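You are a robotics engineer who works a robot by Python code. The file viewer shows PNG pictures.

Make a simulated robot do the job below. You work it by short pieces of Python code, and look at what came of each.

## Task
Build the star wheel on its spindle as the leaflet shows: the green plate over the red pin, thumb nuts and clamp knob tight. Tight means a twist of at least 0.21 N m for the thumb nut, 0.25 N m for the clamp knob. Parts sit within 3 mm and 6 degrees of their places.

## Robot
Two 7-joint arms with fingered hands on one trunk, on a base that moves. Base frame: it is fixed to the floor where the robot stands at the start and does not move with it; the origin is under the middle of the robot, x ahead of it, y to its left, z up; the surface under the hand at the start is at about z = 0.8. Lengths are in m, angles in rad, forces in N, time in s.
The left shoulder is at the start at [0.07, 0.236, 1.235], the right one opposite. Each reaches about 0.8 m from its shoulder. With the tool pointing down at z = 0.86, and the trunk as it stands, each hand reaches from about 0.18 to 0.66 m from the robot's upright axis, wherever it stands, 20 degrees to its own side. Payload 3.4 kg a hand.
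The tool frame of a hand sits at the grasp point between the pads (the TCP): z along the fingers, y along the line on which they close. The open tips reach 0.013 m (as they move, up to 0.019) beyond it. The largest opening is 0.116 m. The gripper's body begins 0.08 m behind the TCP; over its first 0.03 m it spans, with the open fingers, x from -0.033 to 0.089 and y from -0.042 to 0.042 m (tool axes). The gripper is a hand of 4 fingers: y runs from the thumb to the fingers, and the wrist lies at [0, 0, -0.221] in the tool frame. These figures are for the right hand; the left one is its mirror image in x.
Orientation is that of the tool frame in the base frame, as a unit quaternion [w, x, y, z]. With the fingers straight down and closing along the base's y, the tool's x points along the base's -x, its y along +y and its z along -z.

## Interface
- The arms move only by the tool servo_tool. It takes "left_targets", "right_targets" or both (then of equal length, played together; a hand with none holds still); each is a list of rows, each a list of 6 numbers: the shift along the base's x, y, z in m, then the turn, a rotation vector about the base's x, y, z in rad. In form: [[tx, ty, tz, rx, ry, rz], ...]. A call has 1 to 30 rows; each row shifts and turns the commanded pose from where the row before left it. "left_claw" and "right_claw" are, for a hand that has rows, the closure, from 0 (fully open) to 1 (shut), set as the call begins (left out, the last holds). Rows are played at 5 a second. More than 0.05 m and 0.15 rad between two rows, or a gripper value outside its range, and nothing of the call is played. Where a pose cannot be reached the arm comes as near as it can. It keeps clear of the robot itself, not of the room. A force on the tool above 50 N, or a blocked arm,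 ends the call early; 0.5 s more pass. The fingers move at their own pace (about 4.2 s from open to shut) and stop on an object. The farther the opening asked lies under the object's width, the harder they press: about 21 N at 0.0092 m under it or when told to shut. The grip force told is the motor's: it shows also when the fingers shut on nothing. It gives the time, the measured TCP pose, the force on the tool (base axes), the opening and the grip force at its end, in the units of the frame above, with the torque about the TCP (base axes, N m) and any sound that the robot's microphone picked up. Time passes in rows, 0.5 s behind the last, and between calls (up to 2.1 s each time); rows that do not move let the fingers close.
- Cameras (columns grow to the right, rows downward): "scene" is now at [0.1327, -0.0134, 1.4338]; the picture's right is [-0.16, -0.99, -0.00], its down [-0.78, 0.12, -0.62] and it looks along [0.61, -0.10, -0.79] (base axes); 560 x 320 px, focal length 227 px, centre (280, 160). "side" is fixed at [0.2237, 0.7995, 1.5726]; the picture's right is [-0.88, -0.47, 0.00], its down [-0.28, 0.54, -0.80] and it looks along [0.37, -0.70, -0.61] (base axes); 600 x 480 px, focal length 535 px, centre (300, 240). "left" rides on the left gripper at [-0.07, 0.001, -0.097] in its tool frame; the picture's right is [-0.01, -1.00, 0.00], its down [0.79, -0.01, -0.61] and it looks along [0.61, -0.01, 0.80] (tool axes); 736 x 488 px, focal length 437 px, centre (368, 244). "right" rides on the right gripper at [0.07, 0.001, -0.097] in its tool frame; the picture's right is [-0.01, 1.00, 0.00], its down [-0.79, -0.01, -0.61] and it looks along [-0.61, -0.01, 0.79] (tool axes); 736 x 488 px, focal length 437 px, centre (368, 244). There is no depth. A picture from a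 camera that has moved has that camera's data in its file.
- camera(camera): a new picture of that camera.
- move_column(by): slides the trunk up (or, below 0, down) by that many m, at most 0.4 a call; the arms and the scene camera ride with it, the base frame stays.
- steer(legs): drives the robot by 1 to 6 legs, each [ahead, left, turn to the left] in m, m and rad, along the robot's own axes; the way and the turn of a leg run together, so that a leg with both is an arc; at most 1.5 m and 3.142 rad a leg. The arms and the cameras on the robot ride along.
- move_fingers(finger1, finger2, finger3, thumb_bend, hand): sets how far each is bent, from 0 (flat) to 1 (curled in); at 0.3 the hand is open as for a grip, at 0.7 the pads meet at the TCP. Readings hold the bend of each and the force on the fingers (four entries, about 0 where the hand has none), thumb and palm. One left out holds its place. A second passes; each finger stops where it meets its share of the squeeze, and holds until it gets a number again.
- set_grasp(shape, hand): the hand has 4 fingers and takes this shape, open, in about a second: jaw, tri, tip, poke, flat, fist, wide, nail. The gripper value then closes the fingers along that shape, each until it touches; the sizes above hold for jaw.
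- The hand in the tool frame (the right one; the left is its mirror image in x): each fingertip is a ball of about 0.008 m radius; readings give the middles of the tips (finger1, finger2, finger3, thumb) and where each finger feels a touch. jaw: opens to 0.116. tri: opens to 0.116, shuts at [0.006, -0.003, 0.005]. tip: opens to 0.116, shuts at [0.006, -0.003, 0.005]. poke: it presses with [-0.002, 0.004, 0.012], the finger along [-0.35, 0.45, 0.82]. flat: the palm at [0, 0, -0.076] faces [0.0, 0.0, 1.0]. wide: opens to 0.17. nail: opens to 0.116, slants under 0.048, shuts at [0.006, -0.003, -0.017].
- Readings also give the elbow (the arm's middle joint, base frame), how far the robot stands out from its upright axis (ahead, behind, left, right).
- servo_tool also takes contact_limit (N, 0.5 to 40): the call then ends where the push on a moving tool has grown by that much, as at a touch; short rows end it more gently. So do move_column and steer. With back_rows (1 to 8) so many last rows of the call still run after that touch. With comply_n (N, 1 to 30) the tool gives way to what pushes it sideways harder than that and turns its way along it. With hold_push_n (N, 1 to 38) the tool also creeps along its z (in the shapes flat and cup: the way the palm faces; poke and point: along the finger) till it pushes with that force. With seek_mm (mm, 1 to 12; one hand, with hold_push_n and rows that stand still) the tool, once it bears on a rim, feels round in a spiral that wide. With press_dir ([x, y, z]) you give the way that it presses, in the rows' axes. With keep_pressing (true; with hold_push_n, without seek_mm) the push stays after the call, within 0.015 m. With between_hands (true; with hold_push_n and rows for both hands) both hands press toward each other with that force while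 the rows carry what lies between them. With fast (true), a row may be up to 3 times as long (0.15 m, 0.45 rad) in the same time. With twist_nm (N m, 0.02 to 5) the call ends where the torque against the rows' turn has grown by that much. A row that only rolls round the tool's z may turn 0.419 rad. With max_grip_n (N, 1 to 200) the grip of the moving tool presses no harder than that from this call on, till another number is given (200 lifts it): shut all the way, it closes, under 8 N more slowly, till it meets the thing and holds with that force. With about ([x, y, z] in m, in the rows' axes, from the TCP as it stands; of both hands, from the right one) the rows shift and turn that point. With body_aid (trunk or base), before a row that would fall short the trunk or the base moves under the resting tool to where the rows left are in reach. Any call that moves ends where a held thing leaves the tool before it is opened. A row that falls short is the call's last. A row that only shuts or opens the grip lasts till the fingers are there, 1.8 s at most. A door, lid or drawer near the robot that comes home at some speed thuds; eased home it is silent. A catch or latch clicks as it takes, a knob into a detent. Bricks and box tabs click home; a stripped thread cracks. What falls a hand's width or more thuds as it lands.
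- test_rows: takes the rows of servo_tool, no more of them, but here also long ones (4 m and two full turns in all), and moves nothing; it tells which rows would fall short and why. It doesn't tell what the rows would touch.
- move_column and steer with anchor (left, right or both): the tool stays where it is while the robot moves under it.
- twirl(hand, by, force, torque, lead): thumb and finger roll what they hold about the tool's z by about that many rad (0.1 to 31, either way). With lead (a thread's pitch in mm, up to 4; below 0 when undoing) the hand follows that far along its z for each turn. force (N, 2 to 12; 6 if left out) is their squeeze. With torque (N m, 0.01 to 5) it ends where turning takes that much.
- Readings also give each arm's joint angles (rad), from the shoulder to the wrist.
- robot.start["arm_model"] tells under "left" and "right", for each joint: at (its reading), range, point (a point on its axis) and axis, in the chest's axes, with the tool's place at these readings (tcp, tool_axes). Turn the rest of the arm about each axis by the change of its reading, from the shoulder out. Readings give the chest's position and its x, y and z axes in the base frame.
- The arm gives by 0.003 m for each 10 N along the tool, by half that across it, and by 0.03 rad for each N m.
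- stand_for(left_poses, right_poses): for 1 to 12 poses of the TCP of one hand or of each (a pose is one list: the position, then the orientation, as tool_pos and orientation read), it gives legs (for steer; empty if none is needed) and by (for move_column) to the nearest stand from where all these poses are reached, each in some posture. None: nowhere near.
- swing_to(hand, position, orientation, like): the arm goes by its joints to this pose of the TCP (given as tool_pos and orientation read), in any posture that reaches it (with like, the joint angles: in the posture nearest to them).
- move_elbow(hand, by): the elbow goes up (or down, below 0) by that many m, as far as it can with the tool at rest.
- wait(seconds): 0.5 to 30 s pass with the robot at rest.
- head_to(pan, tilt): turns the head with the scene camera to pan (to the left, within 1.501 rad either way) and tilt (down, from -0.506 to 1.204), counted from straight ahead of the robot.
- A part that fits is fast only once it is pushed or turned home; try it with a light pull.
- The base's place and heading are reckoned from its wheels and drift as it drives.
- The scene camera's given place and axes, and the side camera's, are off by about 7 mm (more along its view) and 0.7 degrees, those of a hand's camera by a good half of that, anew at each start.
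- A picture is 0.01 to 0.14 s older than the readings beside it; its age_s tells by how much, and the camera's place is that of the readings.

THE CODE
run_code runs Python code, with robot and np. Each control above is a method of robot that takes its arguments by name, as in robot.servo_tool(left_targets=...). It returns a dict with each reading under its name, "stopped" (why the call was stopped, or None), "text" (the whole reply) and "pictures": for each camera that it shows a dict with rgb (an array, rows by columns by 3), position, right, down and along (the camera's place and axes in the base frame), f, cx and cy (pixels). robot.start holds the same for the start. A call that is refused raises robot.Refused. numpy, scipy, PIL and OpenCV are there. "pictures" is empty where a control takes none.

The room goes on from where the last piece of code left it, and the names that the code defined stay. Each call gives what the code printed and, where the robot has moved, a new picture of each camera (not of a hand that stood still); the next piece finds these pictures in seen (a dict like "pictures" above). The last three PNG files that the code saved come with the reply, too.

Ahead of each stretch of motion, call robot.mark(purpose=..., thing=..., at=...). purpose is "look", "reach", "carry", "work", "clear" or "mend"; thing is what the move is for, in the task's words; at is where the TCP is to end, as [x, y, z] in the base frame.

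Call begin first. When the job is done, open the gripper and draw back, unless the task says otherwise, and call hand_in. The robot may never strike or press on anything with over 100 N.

Request:
begin()

```text
The code runs in /workdir/runs/start0.
clock: 0.0
left_tool_pos: [0.4055, 0.069, 1.2587]
left_orientation: [0.0, 0.0, 1.0, -0.001]
left_ft_force: [0.4, -0.3, 0.3]
left_ft_torque: [-0.02, -0.02, 0.01]
left_gripper_width: 0.1161
left_grasp_force: 0.1
left_shape: jaw
left_bend: [0.3, 0.3, 0.3, 0.3]
left_finger forces: [0.1, 0.1, 0.0, 0.0, 0.1, 0.0]
left_fingertips: [[-0.0191, 0.0666, 0.0057], [0.0189, 0.0664, 0.0051], [0.0191, -0.0661, 0.0053], [-0.0202, -0.066, 0.005]]
left_joint angles: [1.958, 0.429, -1.258, 1.593, -1.171, 2.011, -0.26]
left_elbow: [0.306, 0.3246, 1.3459]
right_tool_pos: [0.3844, -0.2349, 1.2064]
right_orientation: [-0.001, 0.001, 1.0, 0.001]
right_ft_force: [-0.6, -0.9, -1.0]
right_ft_torque: [0.0, 0.0, 0.01]
right_gripper_width: 0.1161
right_grasp_force: 0.0
right_shape: jaw
right_bend: [0.3, 0.3, 0.3, 0.3]
right_finger forces: [0.0, 0.0, 0.0, 0.0, 0.0, 0.0]
right_fingertips: [[0.0197, 0.0659, 0.0054], [-0.0191, 0.0657, 0.0048], [-0.0186, -0.0663, 0.0054], [0.0192, -0.0658, 0.0051]]
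right_joint angles: [-0.175, 2.405, 0.546, 1.974, -0.721, 1.463, 2.244]
right_elbow: [0.1324, -0.4136, 1.4411]
trunk travel left (down, up): [-0.742, 0.198]
robot x, y, heading: [0.0019, -0.0009, -0.0]
stands out: [0.501, 0.263, 0.395, 0.487]
chest position: [0.0026, -0.0005, 1.2357]
chest axes: [[1.0, 0.0, -0.0024], [0.0, 1.0, 0.0006], [0.0024, -0.0006, 1.0]]
head pan, tilt: [-0.157, 0.906]
at 0 s; pictures: scene, right, left, side
```

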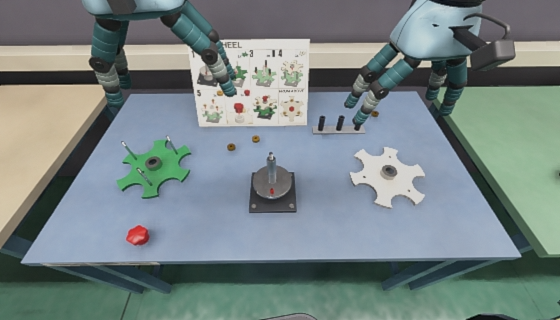

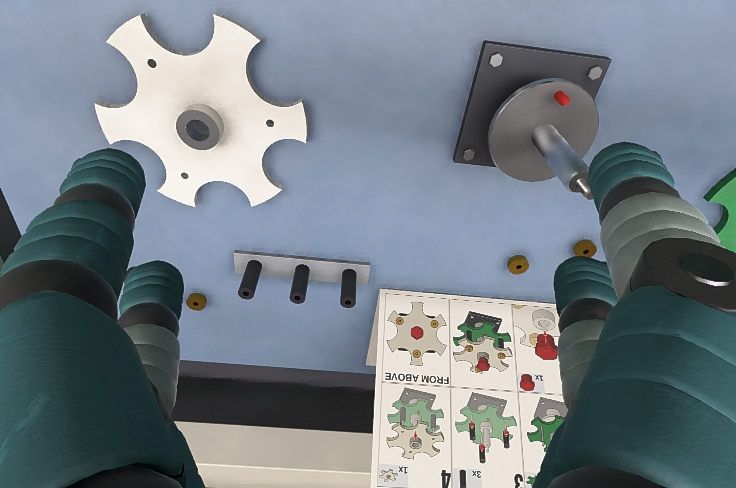

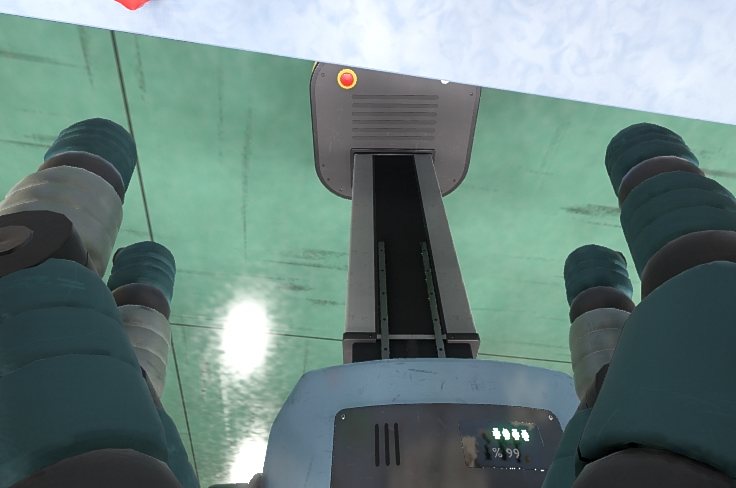

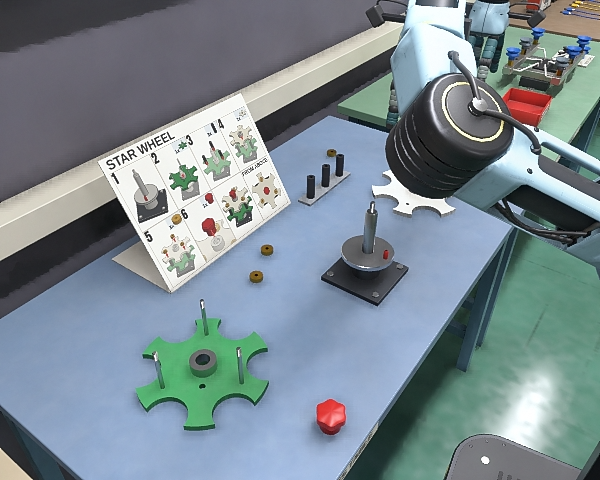

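```python
from PIL import Image
import cv2, json, os
print(robot.start.keys())
P0 = robot.start['pictures']
for k,v in P0.items():
    print(k, {a:(b if a!='rgb' else b.shape) for a,b in v.items()})
def crop(p, box, s, name):
    im = Image.fromarray(p['rgb'] if isinstance(p,dict) else p).crop(box)
    im = im.resize((int(im.width*s), int(im.height*s)), Image.LANCZOS)
    im.save(name)
crop(P0['side'], (90,80,310,300), 5, 'a.png')
im=Image.fromarray(P0['right']['rgb']).crop((350,270,600,488)).rotate(180).resize((1250,1090),Image.LANCZOS); im.save('b.png')
crop(P0['scene'], (180,30,320,135), 8, 'c.png')
print(robot.start['arm_model'])
print(os.getcwd())
```

```text
dict_keys(['stopped', 'text', 'clock', 'left_tool_pos', 'left_orientation', 'left_ft_force', 'left_ft_torque', 'left_gripper_width', 'left_grasp_force', 'left_shape', 'left_bend', 'left_finger forces', 'left_fingertips', 'left_joint angles', 'left_elbow', 'right_tool_pos', 'right_orientation', 'right_ft_force', 'right_ft_torque', 'right_gripper_width', 'right_grasp_force', 'right_shape', 'right_bend', 'right_finger forces', 'right_fingertips', 'right_joint angles', 'right_elbow', 'trunk travel left (down, up)', 'robot x, y, heading', 'stands out', 'chest position', 'chest axes', 'head pan, tilt', 'pictures', 'arm_model'])
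scene {'position': array([ 0.1327, -0.0134,  1.4338]), 'right': array([-1.571e-01, -9.876e-01, -2.000e-04]), 'down': array([-0.7781,  0.1239, -0.6158]), 'along': array([ 0.6081, -0.0966, -0.7879]), 'f': 227.1, 'cx': 280.0, 'cy': 160.0, 'age_s': 0.032, 'rgb': (320, 560, 3)}
right {'position': array([ 0.3155, -0.2329,  1.3056]), 'right': array([0.0103, 0.9999, 0.    ]), 'down': array([ 0.7946, -0.0082,  0.6071]), 'along': array([ 0.6071, -0.0062, -0.7946]), 'f': 436.9, 'cx': 368.0, 'cy': 244.0, 'age_s': 0.053, 'rgb': (488, 736, 3)}
left {'position': array([0.4765, 0.071 , 1.357 ]), 'right': array([ 7.4e-03, -1.0e+00, -4.0e-04]), 'down': array([-0.7949, -0.0061,  0.6067]), 'along': array([-0.6066, -0.0041, -0.795 ]), 'f': 436.9, 'cx': 368.0, 'cy': 244.0, 'age_s': 0.025, 'rgb': (488, 736, 3)}
side {'position': array([0.2237, 0.7995, 1.5726]), 'right': array([-0.8841, -0.4673,  0.    ]), 'down': array([-0.2829,  0.5353, -0.7959]), 'along': array([ 0.3719, -0.7037, -0.6054]), 'f': 535.3, 'cx': 300.0, 'cy': 240.0, 'age_s': 0.046, 'rgb': (480, 600, 3)}
{'left': {'at': [1.95861, 0.42883, -1.25856, 1.59331, -1.17181, 2.0101, -0.25936], 'range': [[-1.15192, 2.96706], [-0.40143, 2.56563], [-2.56563, 2.56563], [0.03491, 2.51327], [-2.86234, 2.86234], [-2.00713, 2.00713], [-3.00197, 3.00197]], 'point': [[0.0671, 0.1699, 0.0002], [0.0671, 0.2368, 0.0001], [0.1361, 0.2709, 0.0285], [0.3042, 0.3258, 0.1071], [0.3509, 0.2522, 0.1588], [0.3984, 0.0718, 0.247], [0.3986, 0.0717, 0.192]], 'axis': [[0.0, -1.0, 0.0006], [-0.3804, 0.0005, 0.9248], [-0.8411, -0.416, -0.3457], [0.4801, -0.2799, -0.8314], [-0.2301, 0.8744, -0.4272], [0.9665, 0.2565, 0.0045], [-0.0049, 0.001, 1.0]], 'slides': [False, False, False, False, False, False, False], 'tcp': [0.3994, 0.0716, 0.0256], 'tool_axes': [[-1.0, -0.0002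, -0.0049], [-0.0002, 1.0, -0.001], [0.0049, -0.001, -1.0]]}, 'right': {'at': [-0.17436, 2.40524, 0.54681, 1.97379, -0.72065, 1.46224, 2.2438], 'range': [[-1.15192, 2.96706], [-0.40143, 2.56563], [-2.56563, 2.56563], [0.03491, 2.51327], [-2.86234, 2.86234], [-2.00713, 2.00713], [-3.00197, 3.00197]], 'point': [[0.0671, -0.1685, 0.0003], [0.0671, -0.2354, 0.0004], [0.0775, -0.2905, 0.0603], [0.1276, -0.4079, 0.2058], [0.2168, -0.3613, 0.2171], [0.3776, -0.2338, 0.1955], [0.3779, -0.2338, 0.1405]], 'axis': [[0.0, -1.0, 0.0006], [-0.9852, 0.0001, 0.1712], [0.1268, -0.6712, 0.7304], [-0.4141, 0.6332, 0.6538], [0.7794, 0.6178, -0.1047], [-0.6215, 0.7834, -0.0033], [0.005, -0.0002, -1.0]], 'slides': [False, False, False, False, False, False, False], 'tcp': [0.3787, -0.2338, -0.0259], 'tool_axes': [[-1.0, 0.0024, -0.005], [0.0025, 1.0, -0.0002], [0.005, -0.0002, -1.0]]}}
/workdir/runs/start0
at 0 s; pictures: a.png, b.png, c.png
```

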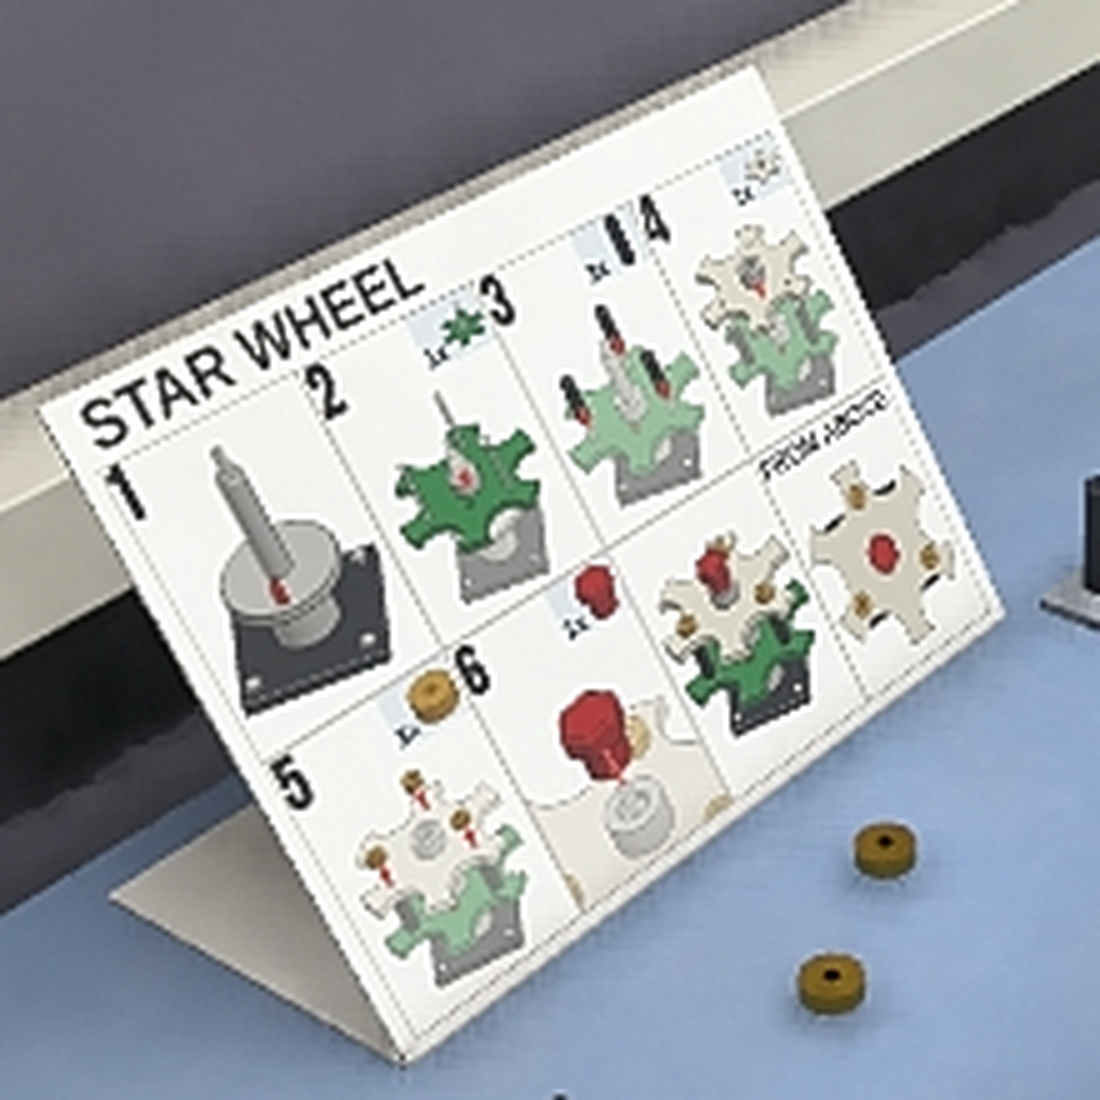

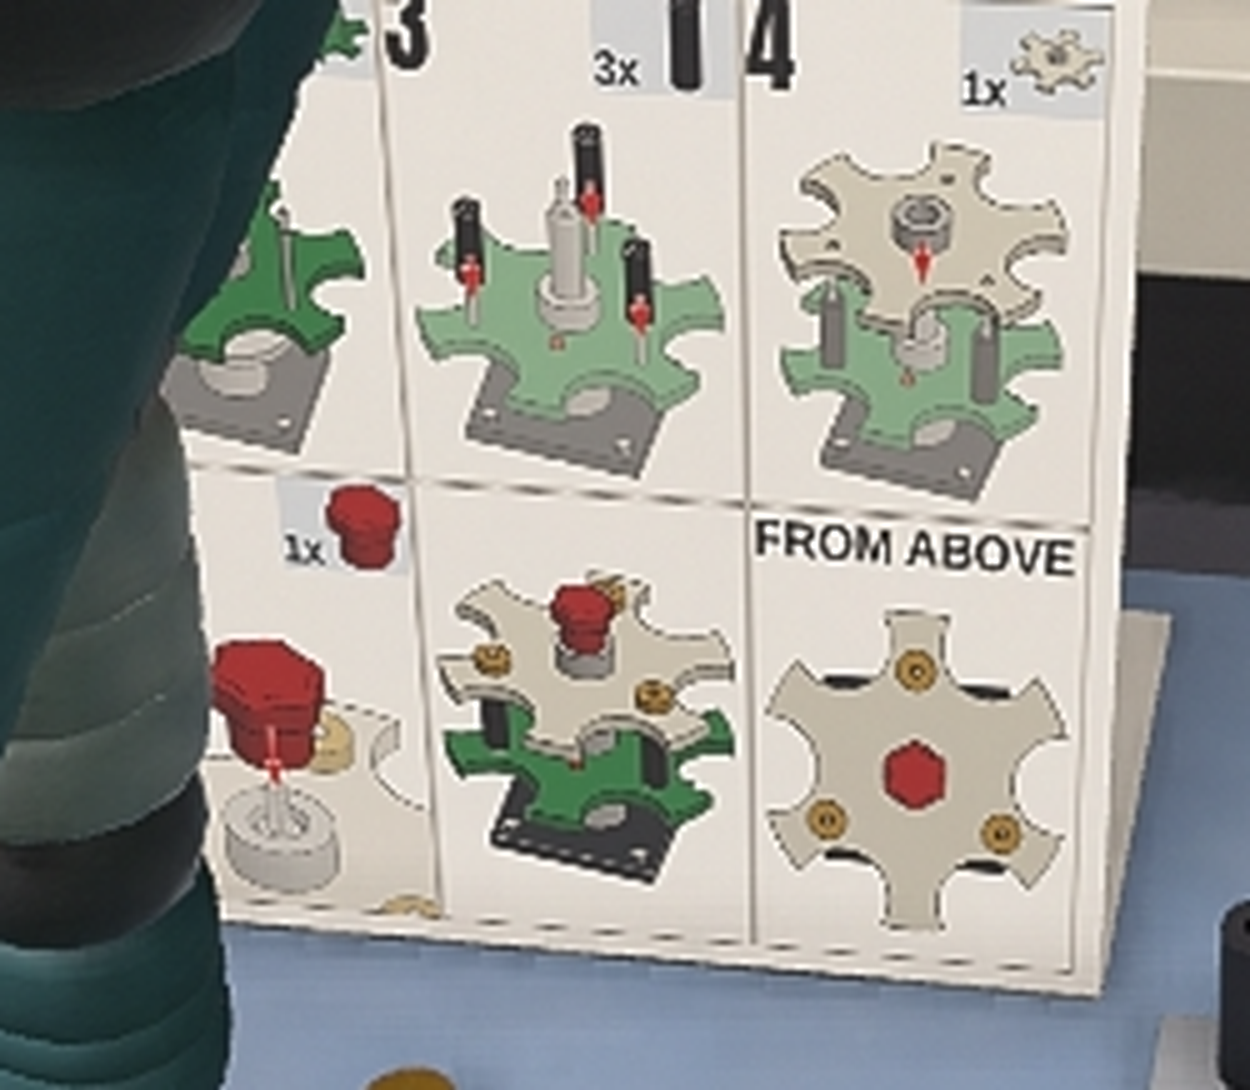

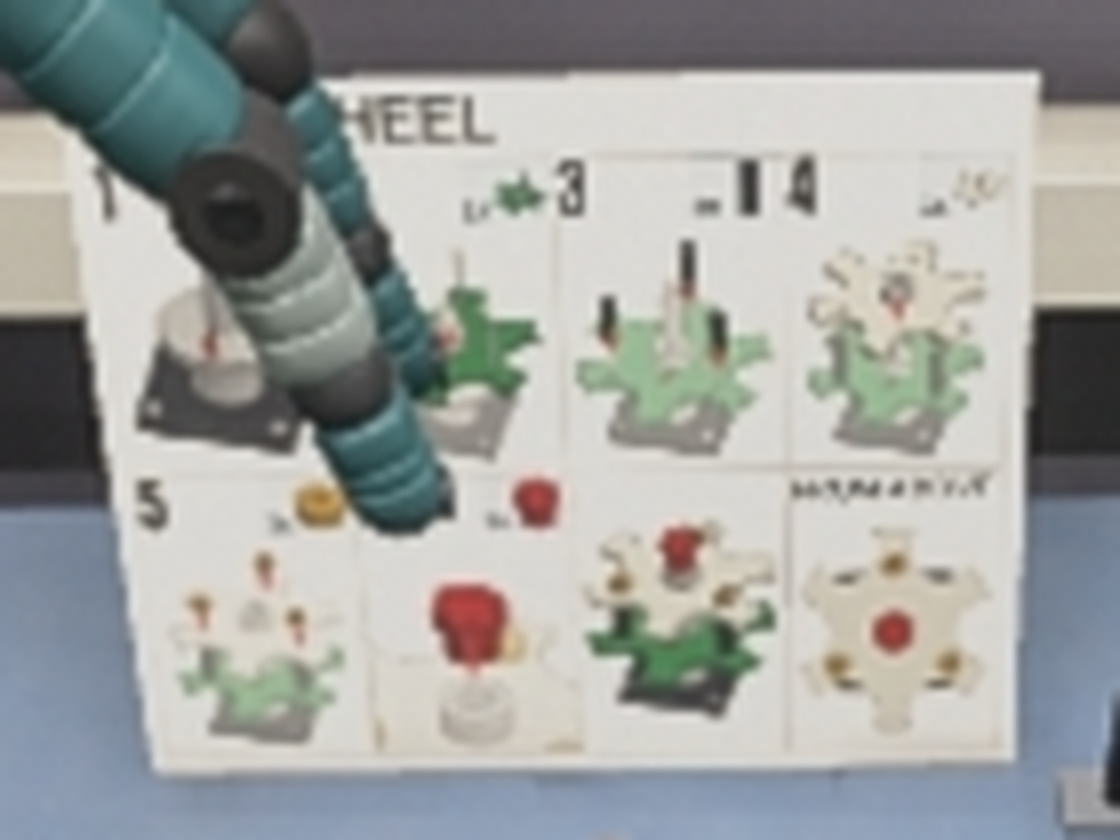

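```python
from PIL import ImageDraw
def zoom(p, box, s, name, pts=None, grid=10):
    arr = p['rgb'] if isinstance(p,dict) else p
    im = Image.fromarray(arr).crop(box)
    im = im.resize((int(im.width*s), int(im.height*s)), Image.BICUBIC)
    d = ImageDraw.Draw(im)
    if grid:
        for x in range((box[0]//grid+1)*grid, box[2], grid):
            X=(x-box[0])*s; d.line([(X,0),(X,8)],fill=(255,255,0)); 
            if x%(2*grid)==0: d.text((X+2,8),str(x),fill=(255,255,0))
        for y in range((box[1]//grid+1)*grid, box[3], grid):
            Y=(y-box[1])*s; d.line([(0,Y),(8,Y)],fill=(255,255,0)); 
            if y%(2*grid)==0: d.text((10,Y-4),str(y),fill=(255,255,0))
    if pts is not None:
        for q in pts:
            X=(q[0]-box[0])*s; Y=(q[1]-box[1])*s
            d.ellipse([X-1.2,Y-1.2,X+1.2,Y+1.2],fill=(255,0,255))
    im.save(name)
zoom(P0['side'], (120,280,290,450), 7, 'a.png')
zoom(P0['side'], (290,130,470,320), 6, 'b.png')
zoom(P0['right'], (430,20,650,290), 5, 'c.png')
```

```text
at 0 s; pictures: a.png, b.png, c.png
```

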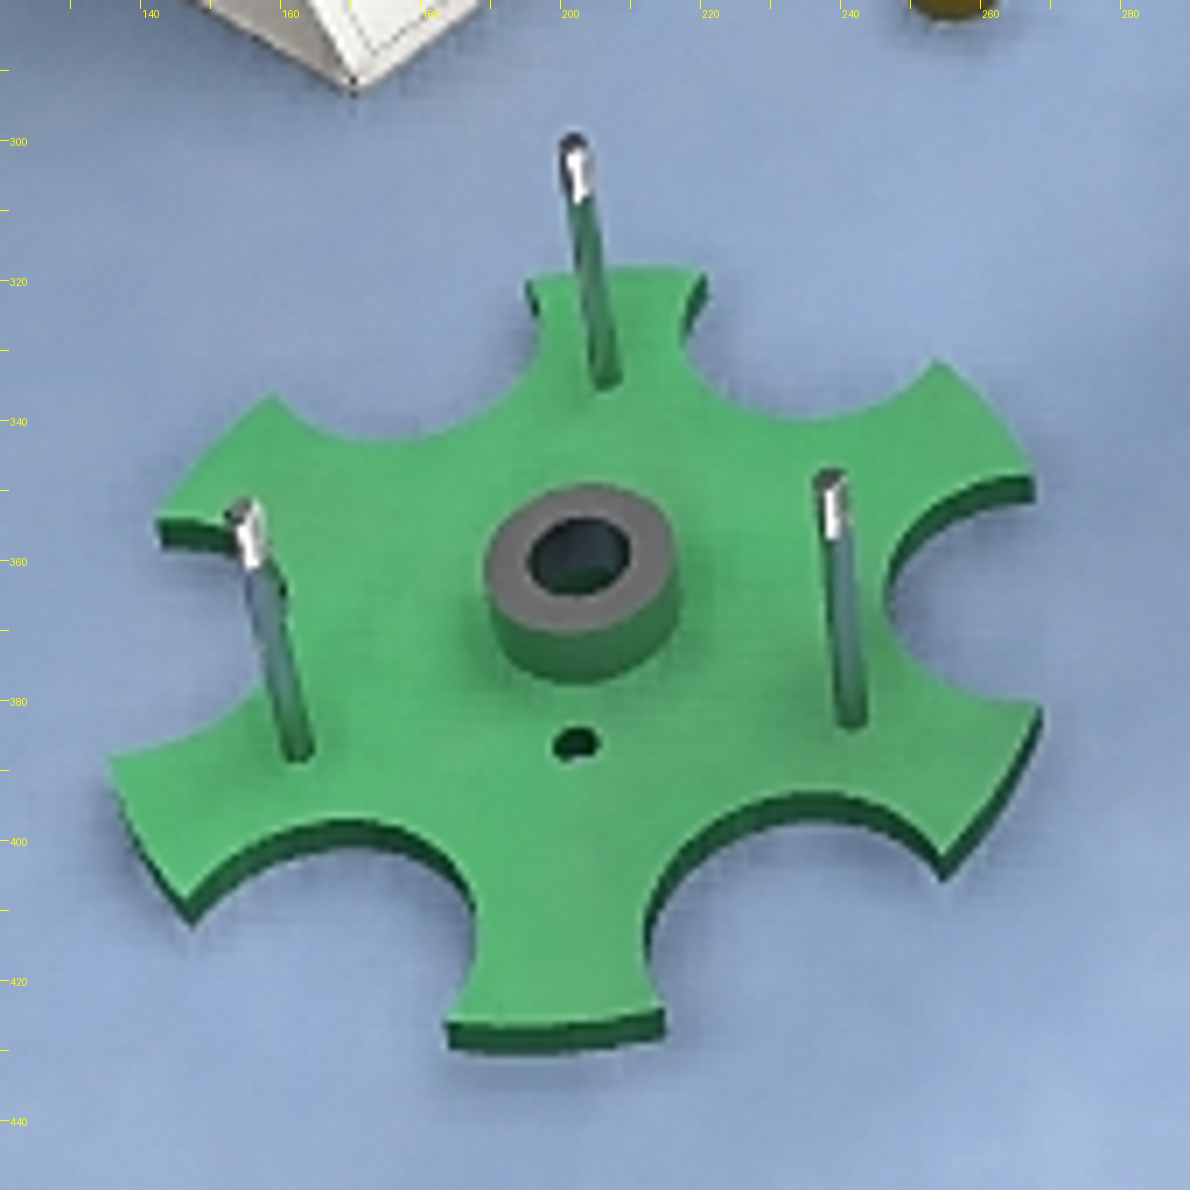

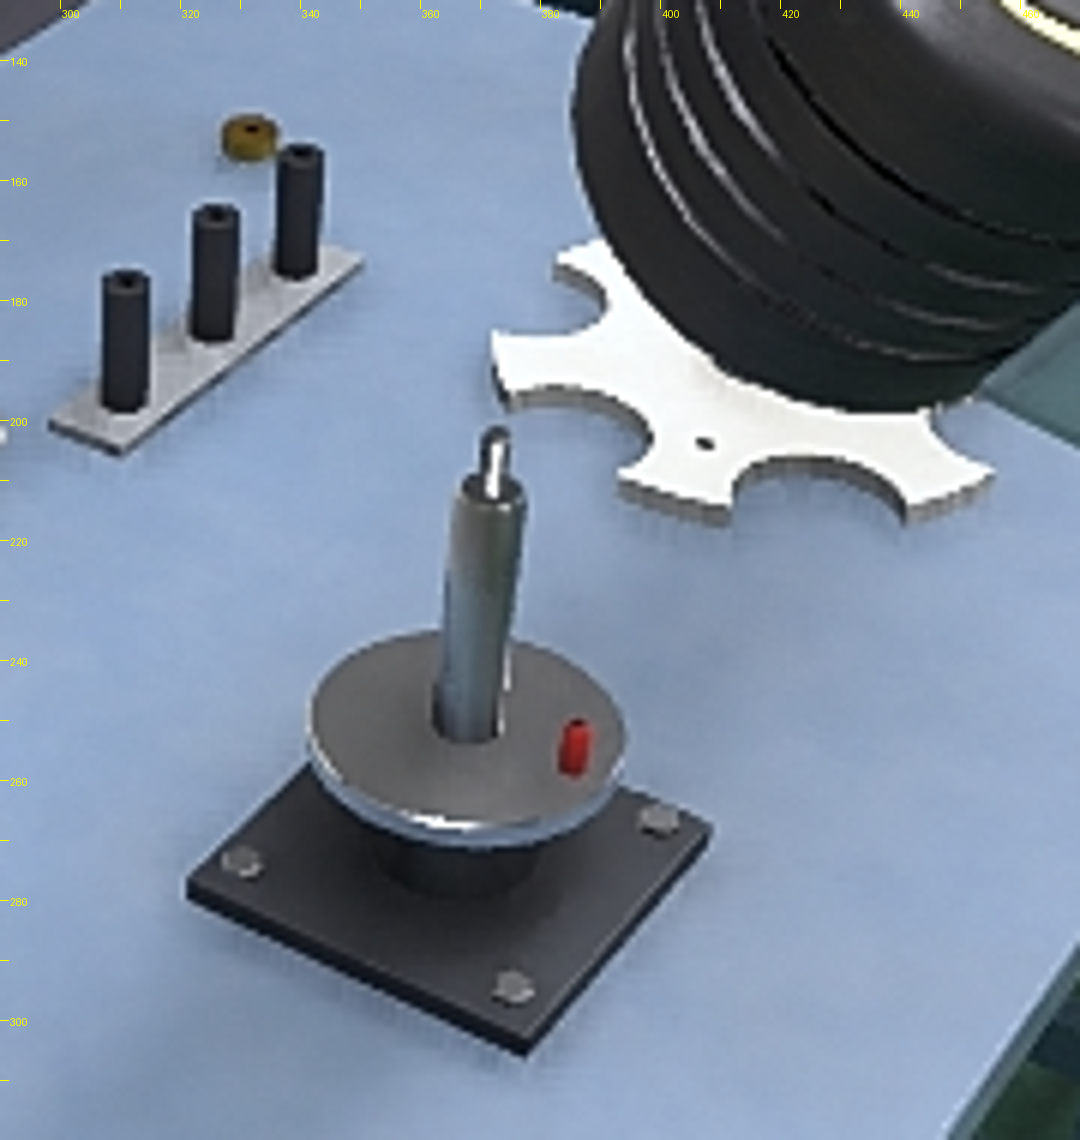

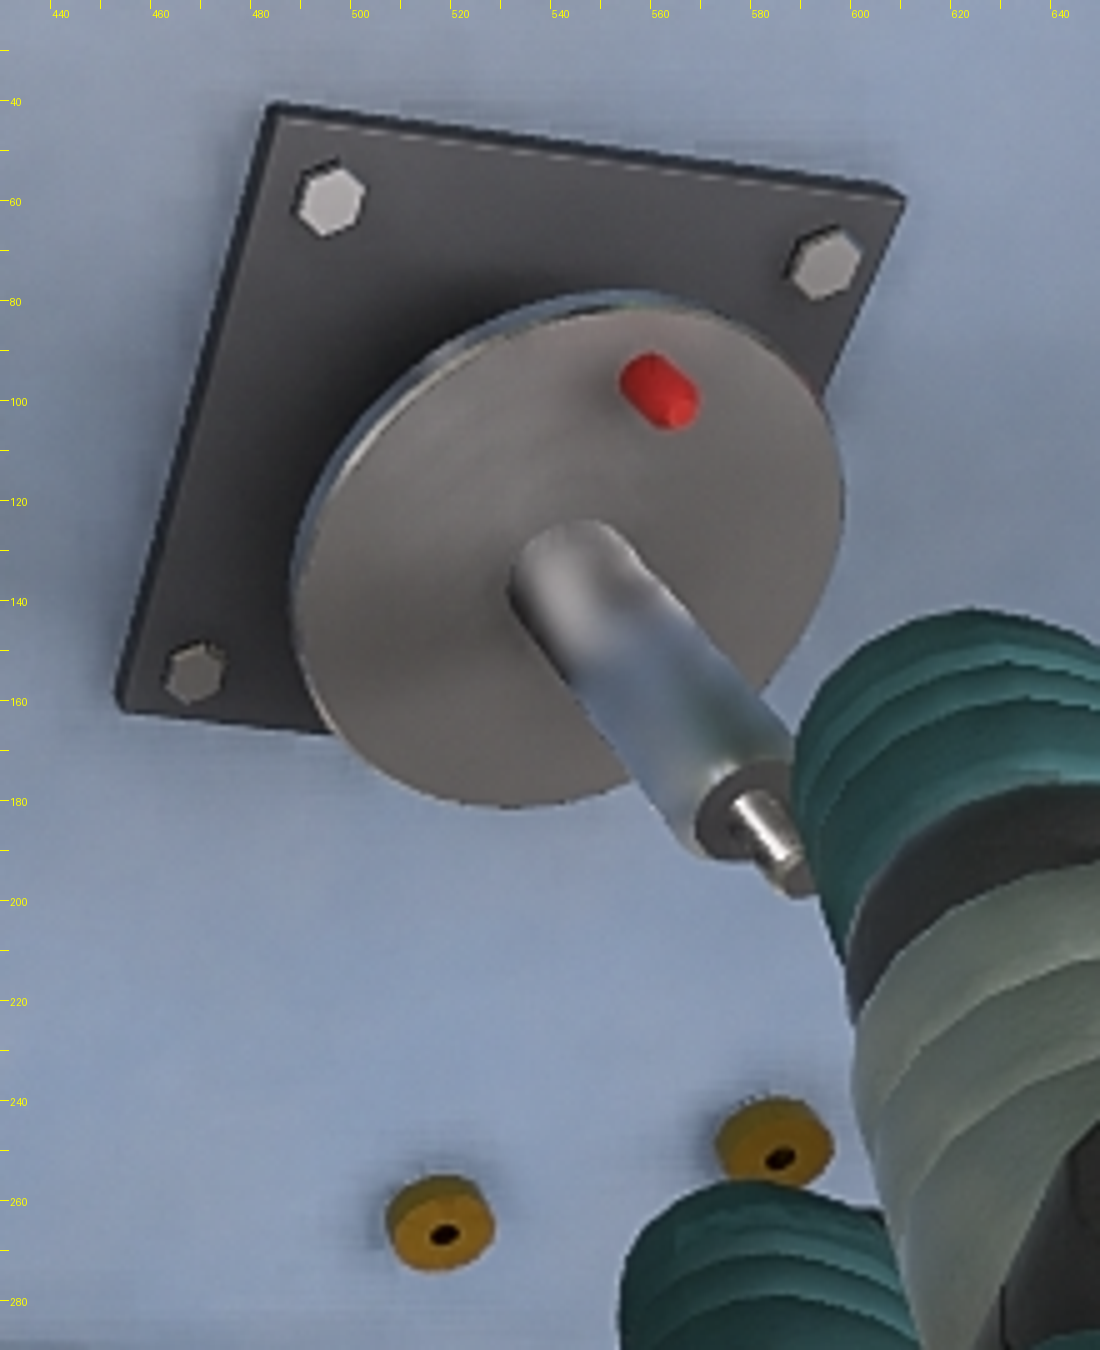

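```python
zoom(P0['right'], (80,0,390,320), 4, 'a.png')
zoom(P0['scene'], (100,100,310,260), 6, 'b.png')
zoom(P0['scene'], (230,90,440,230), 6, 'c.png')
```

```text
at 0 s; pictures: a.png, b.png, c.png
```

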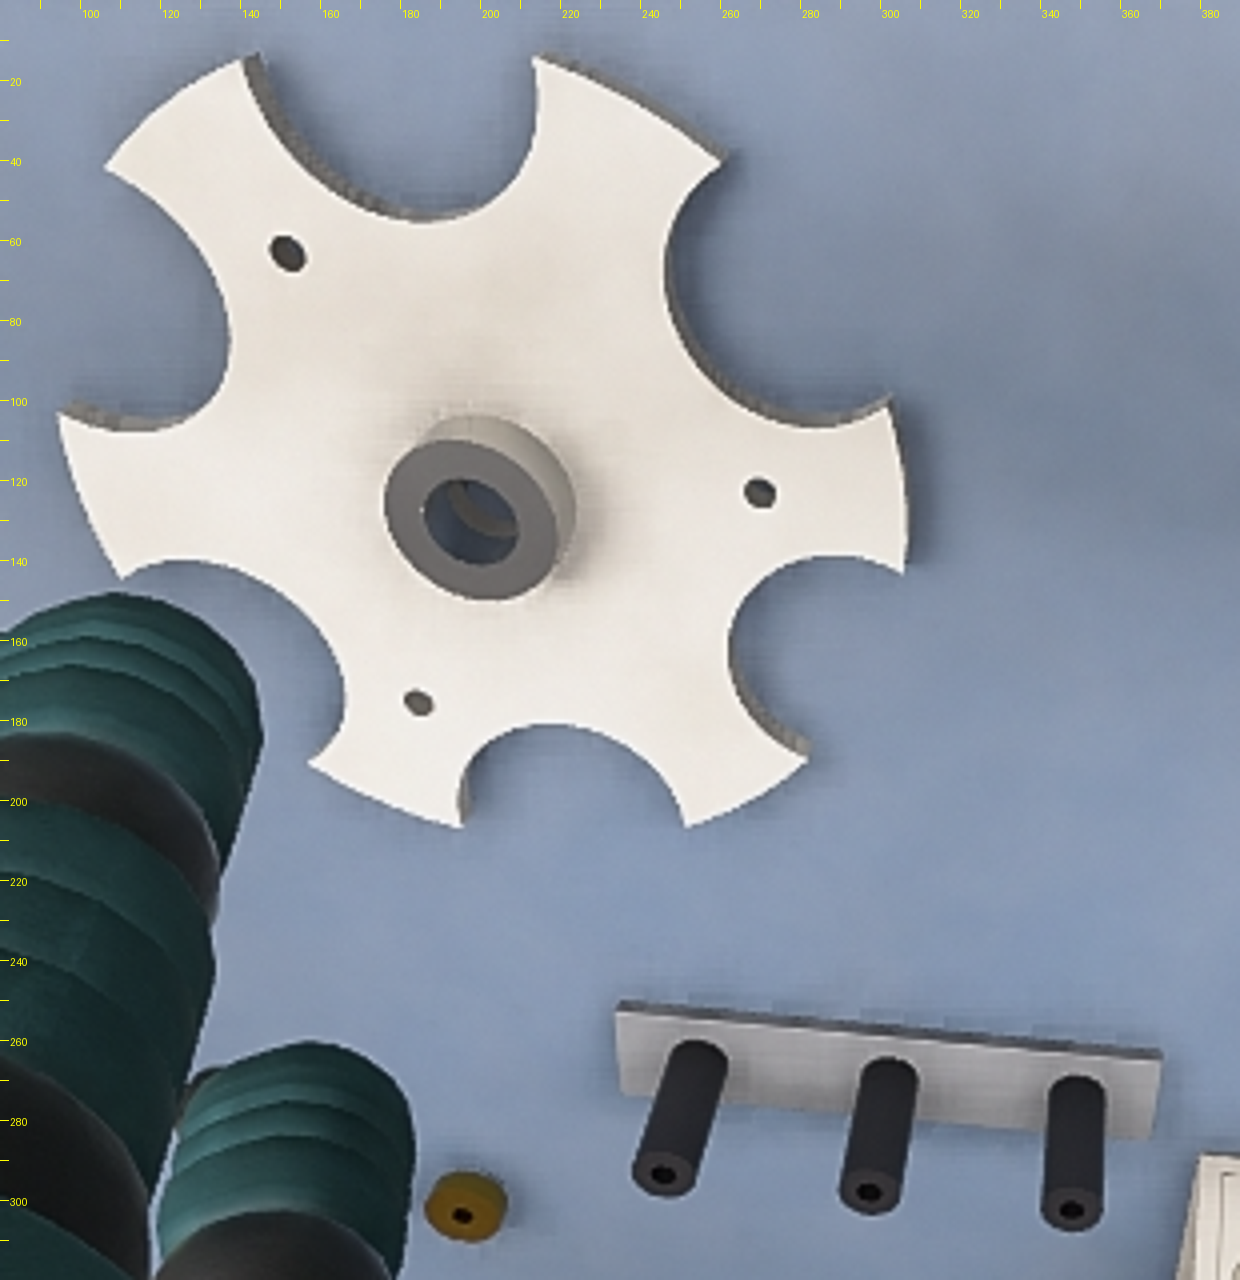

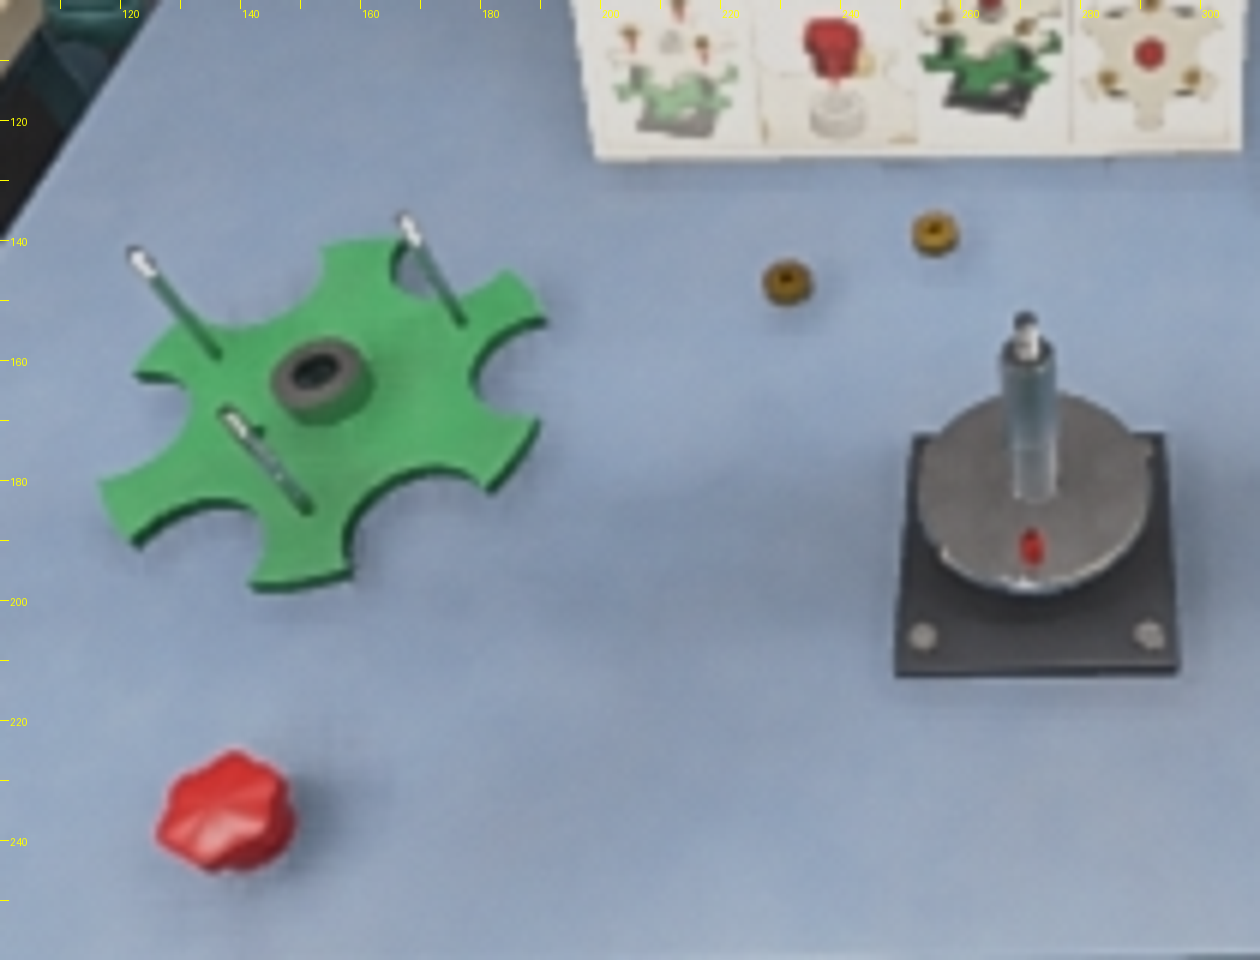

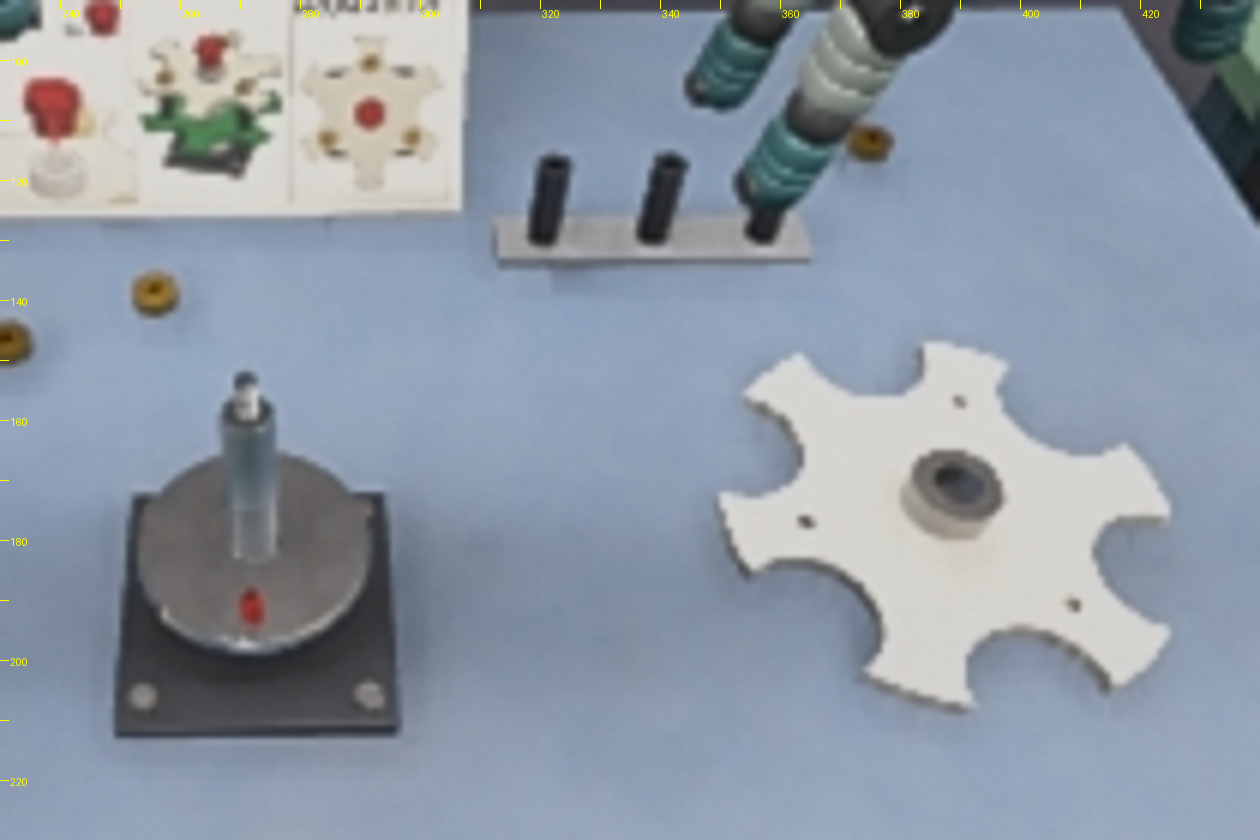

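```python
from scipy.spatial.transform import Rotation as Rot
from scipy.optimize import least_squares
np.set_printoptions(precision=4, suppress=True, linewidth=160)
def camR(p):
    M=np.array([p['right'],p['down'],p['along']]).T
    u,s,vt=np.linalg.svd(M); return u@vt
CAL={k:np.zeros(6) for k in ['scene','side','left','right']}
def campose(p,c):
    R=camR(p); return R@Rot.from_rotvec(c[3:6]).as_matrix(), np.array(p['position'])+R@c[:3]
def proj(p,X,c=np.zeros(6)):
    R,t=campose(p,c); Y=(np.atleast_2d(X)-t)@R
    return np.stack([p['cx']+p['f']*Y[:,0]/Y[:,2], p['cy']+p['f']*Y[:,1]/Y[:,2]],1)
def ray(p,uv,c=np.zeros(6)):
    R,t=campose(p,c); d=R@np.array([(uv[0]-p['cx'])/p['f'],(uv[1]-p['cy'])/p['f'],1]); return t,d/np.linalg.norm(d)
def onz(p,uv,z,c=np.zeros(6)):
    t,d=ray(p,uv,c); return t+d*(z-t[2])/d[2]
obs0={
'spA':{'side':(311.0,176.5),'right':(347.75,302.5),'scene':(322.5,117)},
'spB':{'side':(326.0,165.5),'right':(297.25,297.75),'scene':(341.8,116.7)},
'spC':{'side':(340.0,155.3),'right':(245.75,293.5)},
'nut3':{'side':(331.8,151.3),'right':(195.5,303.75),'scene':(375.2,113)},
'nut2':{'side':(267,248.4),'right':(518.8,266.8),'scene':(255.7,138.2)},
'nut1':{'side':(256.2,275),'right':(586,251.6),'scene':(231,146.2)},
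'tip':{'side':(372.7,202.0),'right':(589.4,196),'scene':(270.8,153.2)},
'pin':{'side':(386.3,250.3),'right':(566,102.4),'scene':(271.8,189.3)},
'bNL':{'side':(375.5,294.2),'right':(595.2,73),'scene':(253.7,206)},
'bNR':{'side':(400,266.2),'right':(496.2,60.4),'scene':(291.7,205.7)},
'wh1':{'side':(407.5,203.7),'right':(270,123.25),'scene':(364.3,176.8)},
'wh2':{'right':(184.5,175.5),'scene':(389.8,156.8)},
'wh3':{'right':(152,63.25),'scene':(409,190.7)},
'whub':{'right':(197.75,130.25),'scene':(389.5,170.3)},
'ghub':{'side':(202.9,359.4),'scene':(152.7,161.8)},
'gs1':{'side':(201.9,300.4),'scene':(167.2,136.2)},
'gs2':{'side':(154.7,352.6),'scene':(122.3,142)},
'gs3':{'side':(238.6,348.4),'scene':(137.7,168.7)},
'ghole':{'side':(202.3,386.3),'scene':(142.8,171.8)},
'knob':{'side':(331.3,411.5),'scene':(137.3,235)},
}
def tri(rays):
    A=np.zeros((3,3));b=np.zeros(3)
    for t,d in rays:
        M=np.eye(3)-np.outer(d,d);A+=M;b+=M@t
    return np.linalg.solve(A,b)
names=list(obs0); cams=['scene','side','right']
X0=np.array([tri([ray(P0[c],uv) for c,uv in obs0[n].items()]) for n in names])
def res(x):
    C=x[:18].reshape(3,6); X=x[18:].reshape(-1,3); r=[]
    for i,n in enumerate(names):
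        for c,uv in obs0[n].items():
            r+=list((proj(P0[c],X[i],C[cams.index(c)])[0]-uv)/0.35)
    for j,c in enumerate(cams):
        k=0.55 if c=='right' else 1
        r+=list(C[j,:3]/(0.005*k))+list(C[j,3:]/(0.008*k))
    return np.array(r)
s=least_squares(res,np.r_[np.zeros(18),X0.ravel()])
print(s.cost, s.x[:18].reshape(3,6))
X=s.x[18:].reshape(-1,3)
PT={n:X[i] for i,n in enumerate(names)}
for i,n in enumerate(names): print(n,X0[i],X[i])
for j,c in enumerate(cams): CAL[c]=s.x[:18].reshape(3,6)[j]
zoom(P0['side'], (300,385,365,445), 14, 'a.png')
```

```text
12.684453980224538 [[ 0.0032 -0.0043  0.0134  0.0032 -0.0047 -0.0055]
 [ 0.0024  0.0007 -0.005  -0.0009  0.0031 -0.0027]
 [ 0.0007 -0.0006 -0.0026  0.0005 -0.0025  0.003 ]]
spA [ 0.753 -0.269  0.867] [ 0.7483 -0.2667  0.8717]
spB [ 0.7441 -0.3401  0.8661] [ 0.7386 -0.3364  0.8715]
spC [ 0.736  -0.4064  0.8688] [ 0.7298 -0.4063  0.8709]
nut3 [ 0.8087 -0.5185  0.8087] [ 0.8017 -0.511   0.817 ]
nut2 [ 0.7362 -0.0155  0.813 ] [ 0.7333 -0.0163  0.8163]
nut1 [0.7088 0.0762 0.8138] [0.7064 0.0745 0.8162]
tip [ 0.5072 -0.0494  0.9901] [ 0.5048 -0.0506  0.9939]
pin [ 0.4642 -0.0433  0.8876] [ 0.4624 -0.0444  0.8918]
bNL [0.4585 0.0138 0.8146] [0.457  0.0121 0.8183]
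bNR [ 0.4439 -0.0975  0.8129] [ 0.4424 -0.0974  0.8181]
wh1 [ 0.5135 -0.3547  0.8056] [ 0.5103 -0.3501  0.8137]
wh2 [ 0.5767 -0.474   0.8069] [ 0.578  -0.4695  0.8126]
wh3 [ 0.4461 -0.4854  0.7851] [ 0.4417 -0.4685  0.8116]
whub [ 0.5118 -0.4366  0.8206] [ 0.5094 -0.4286  0.8338]
ghub [0.6592 0.3325 0.8364] [0.6601 0.3285 0.8331]
gs1 [0.7012 0.2664 0.904 ] [0.7014 0.2623 0.902 ]
gs2 [0.6949 0.4016 0.9062] [0.6966 0.3976 0.9019]
gs3 [0.5802 0.3309 0.9052] [0.5814 0.326  0.9016]
ghole [0.6371 0.3684 0.8171] [0.6381 0.3644 0.8129]
knob [0.4111 0.3257 0.8395] [0.413  0.3206 0.8354]
at 0 s; pictures: a.png
```

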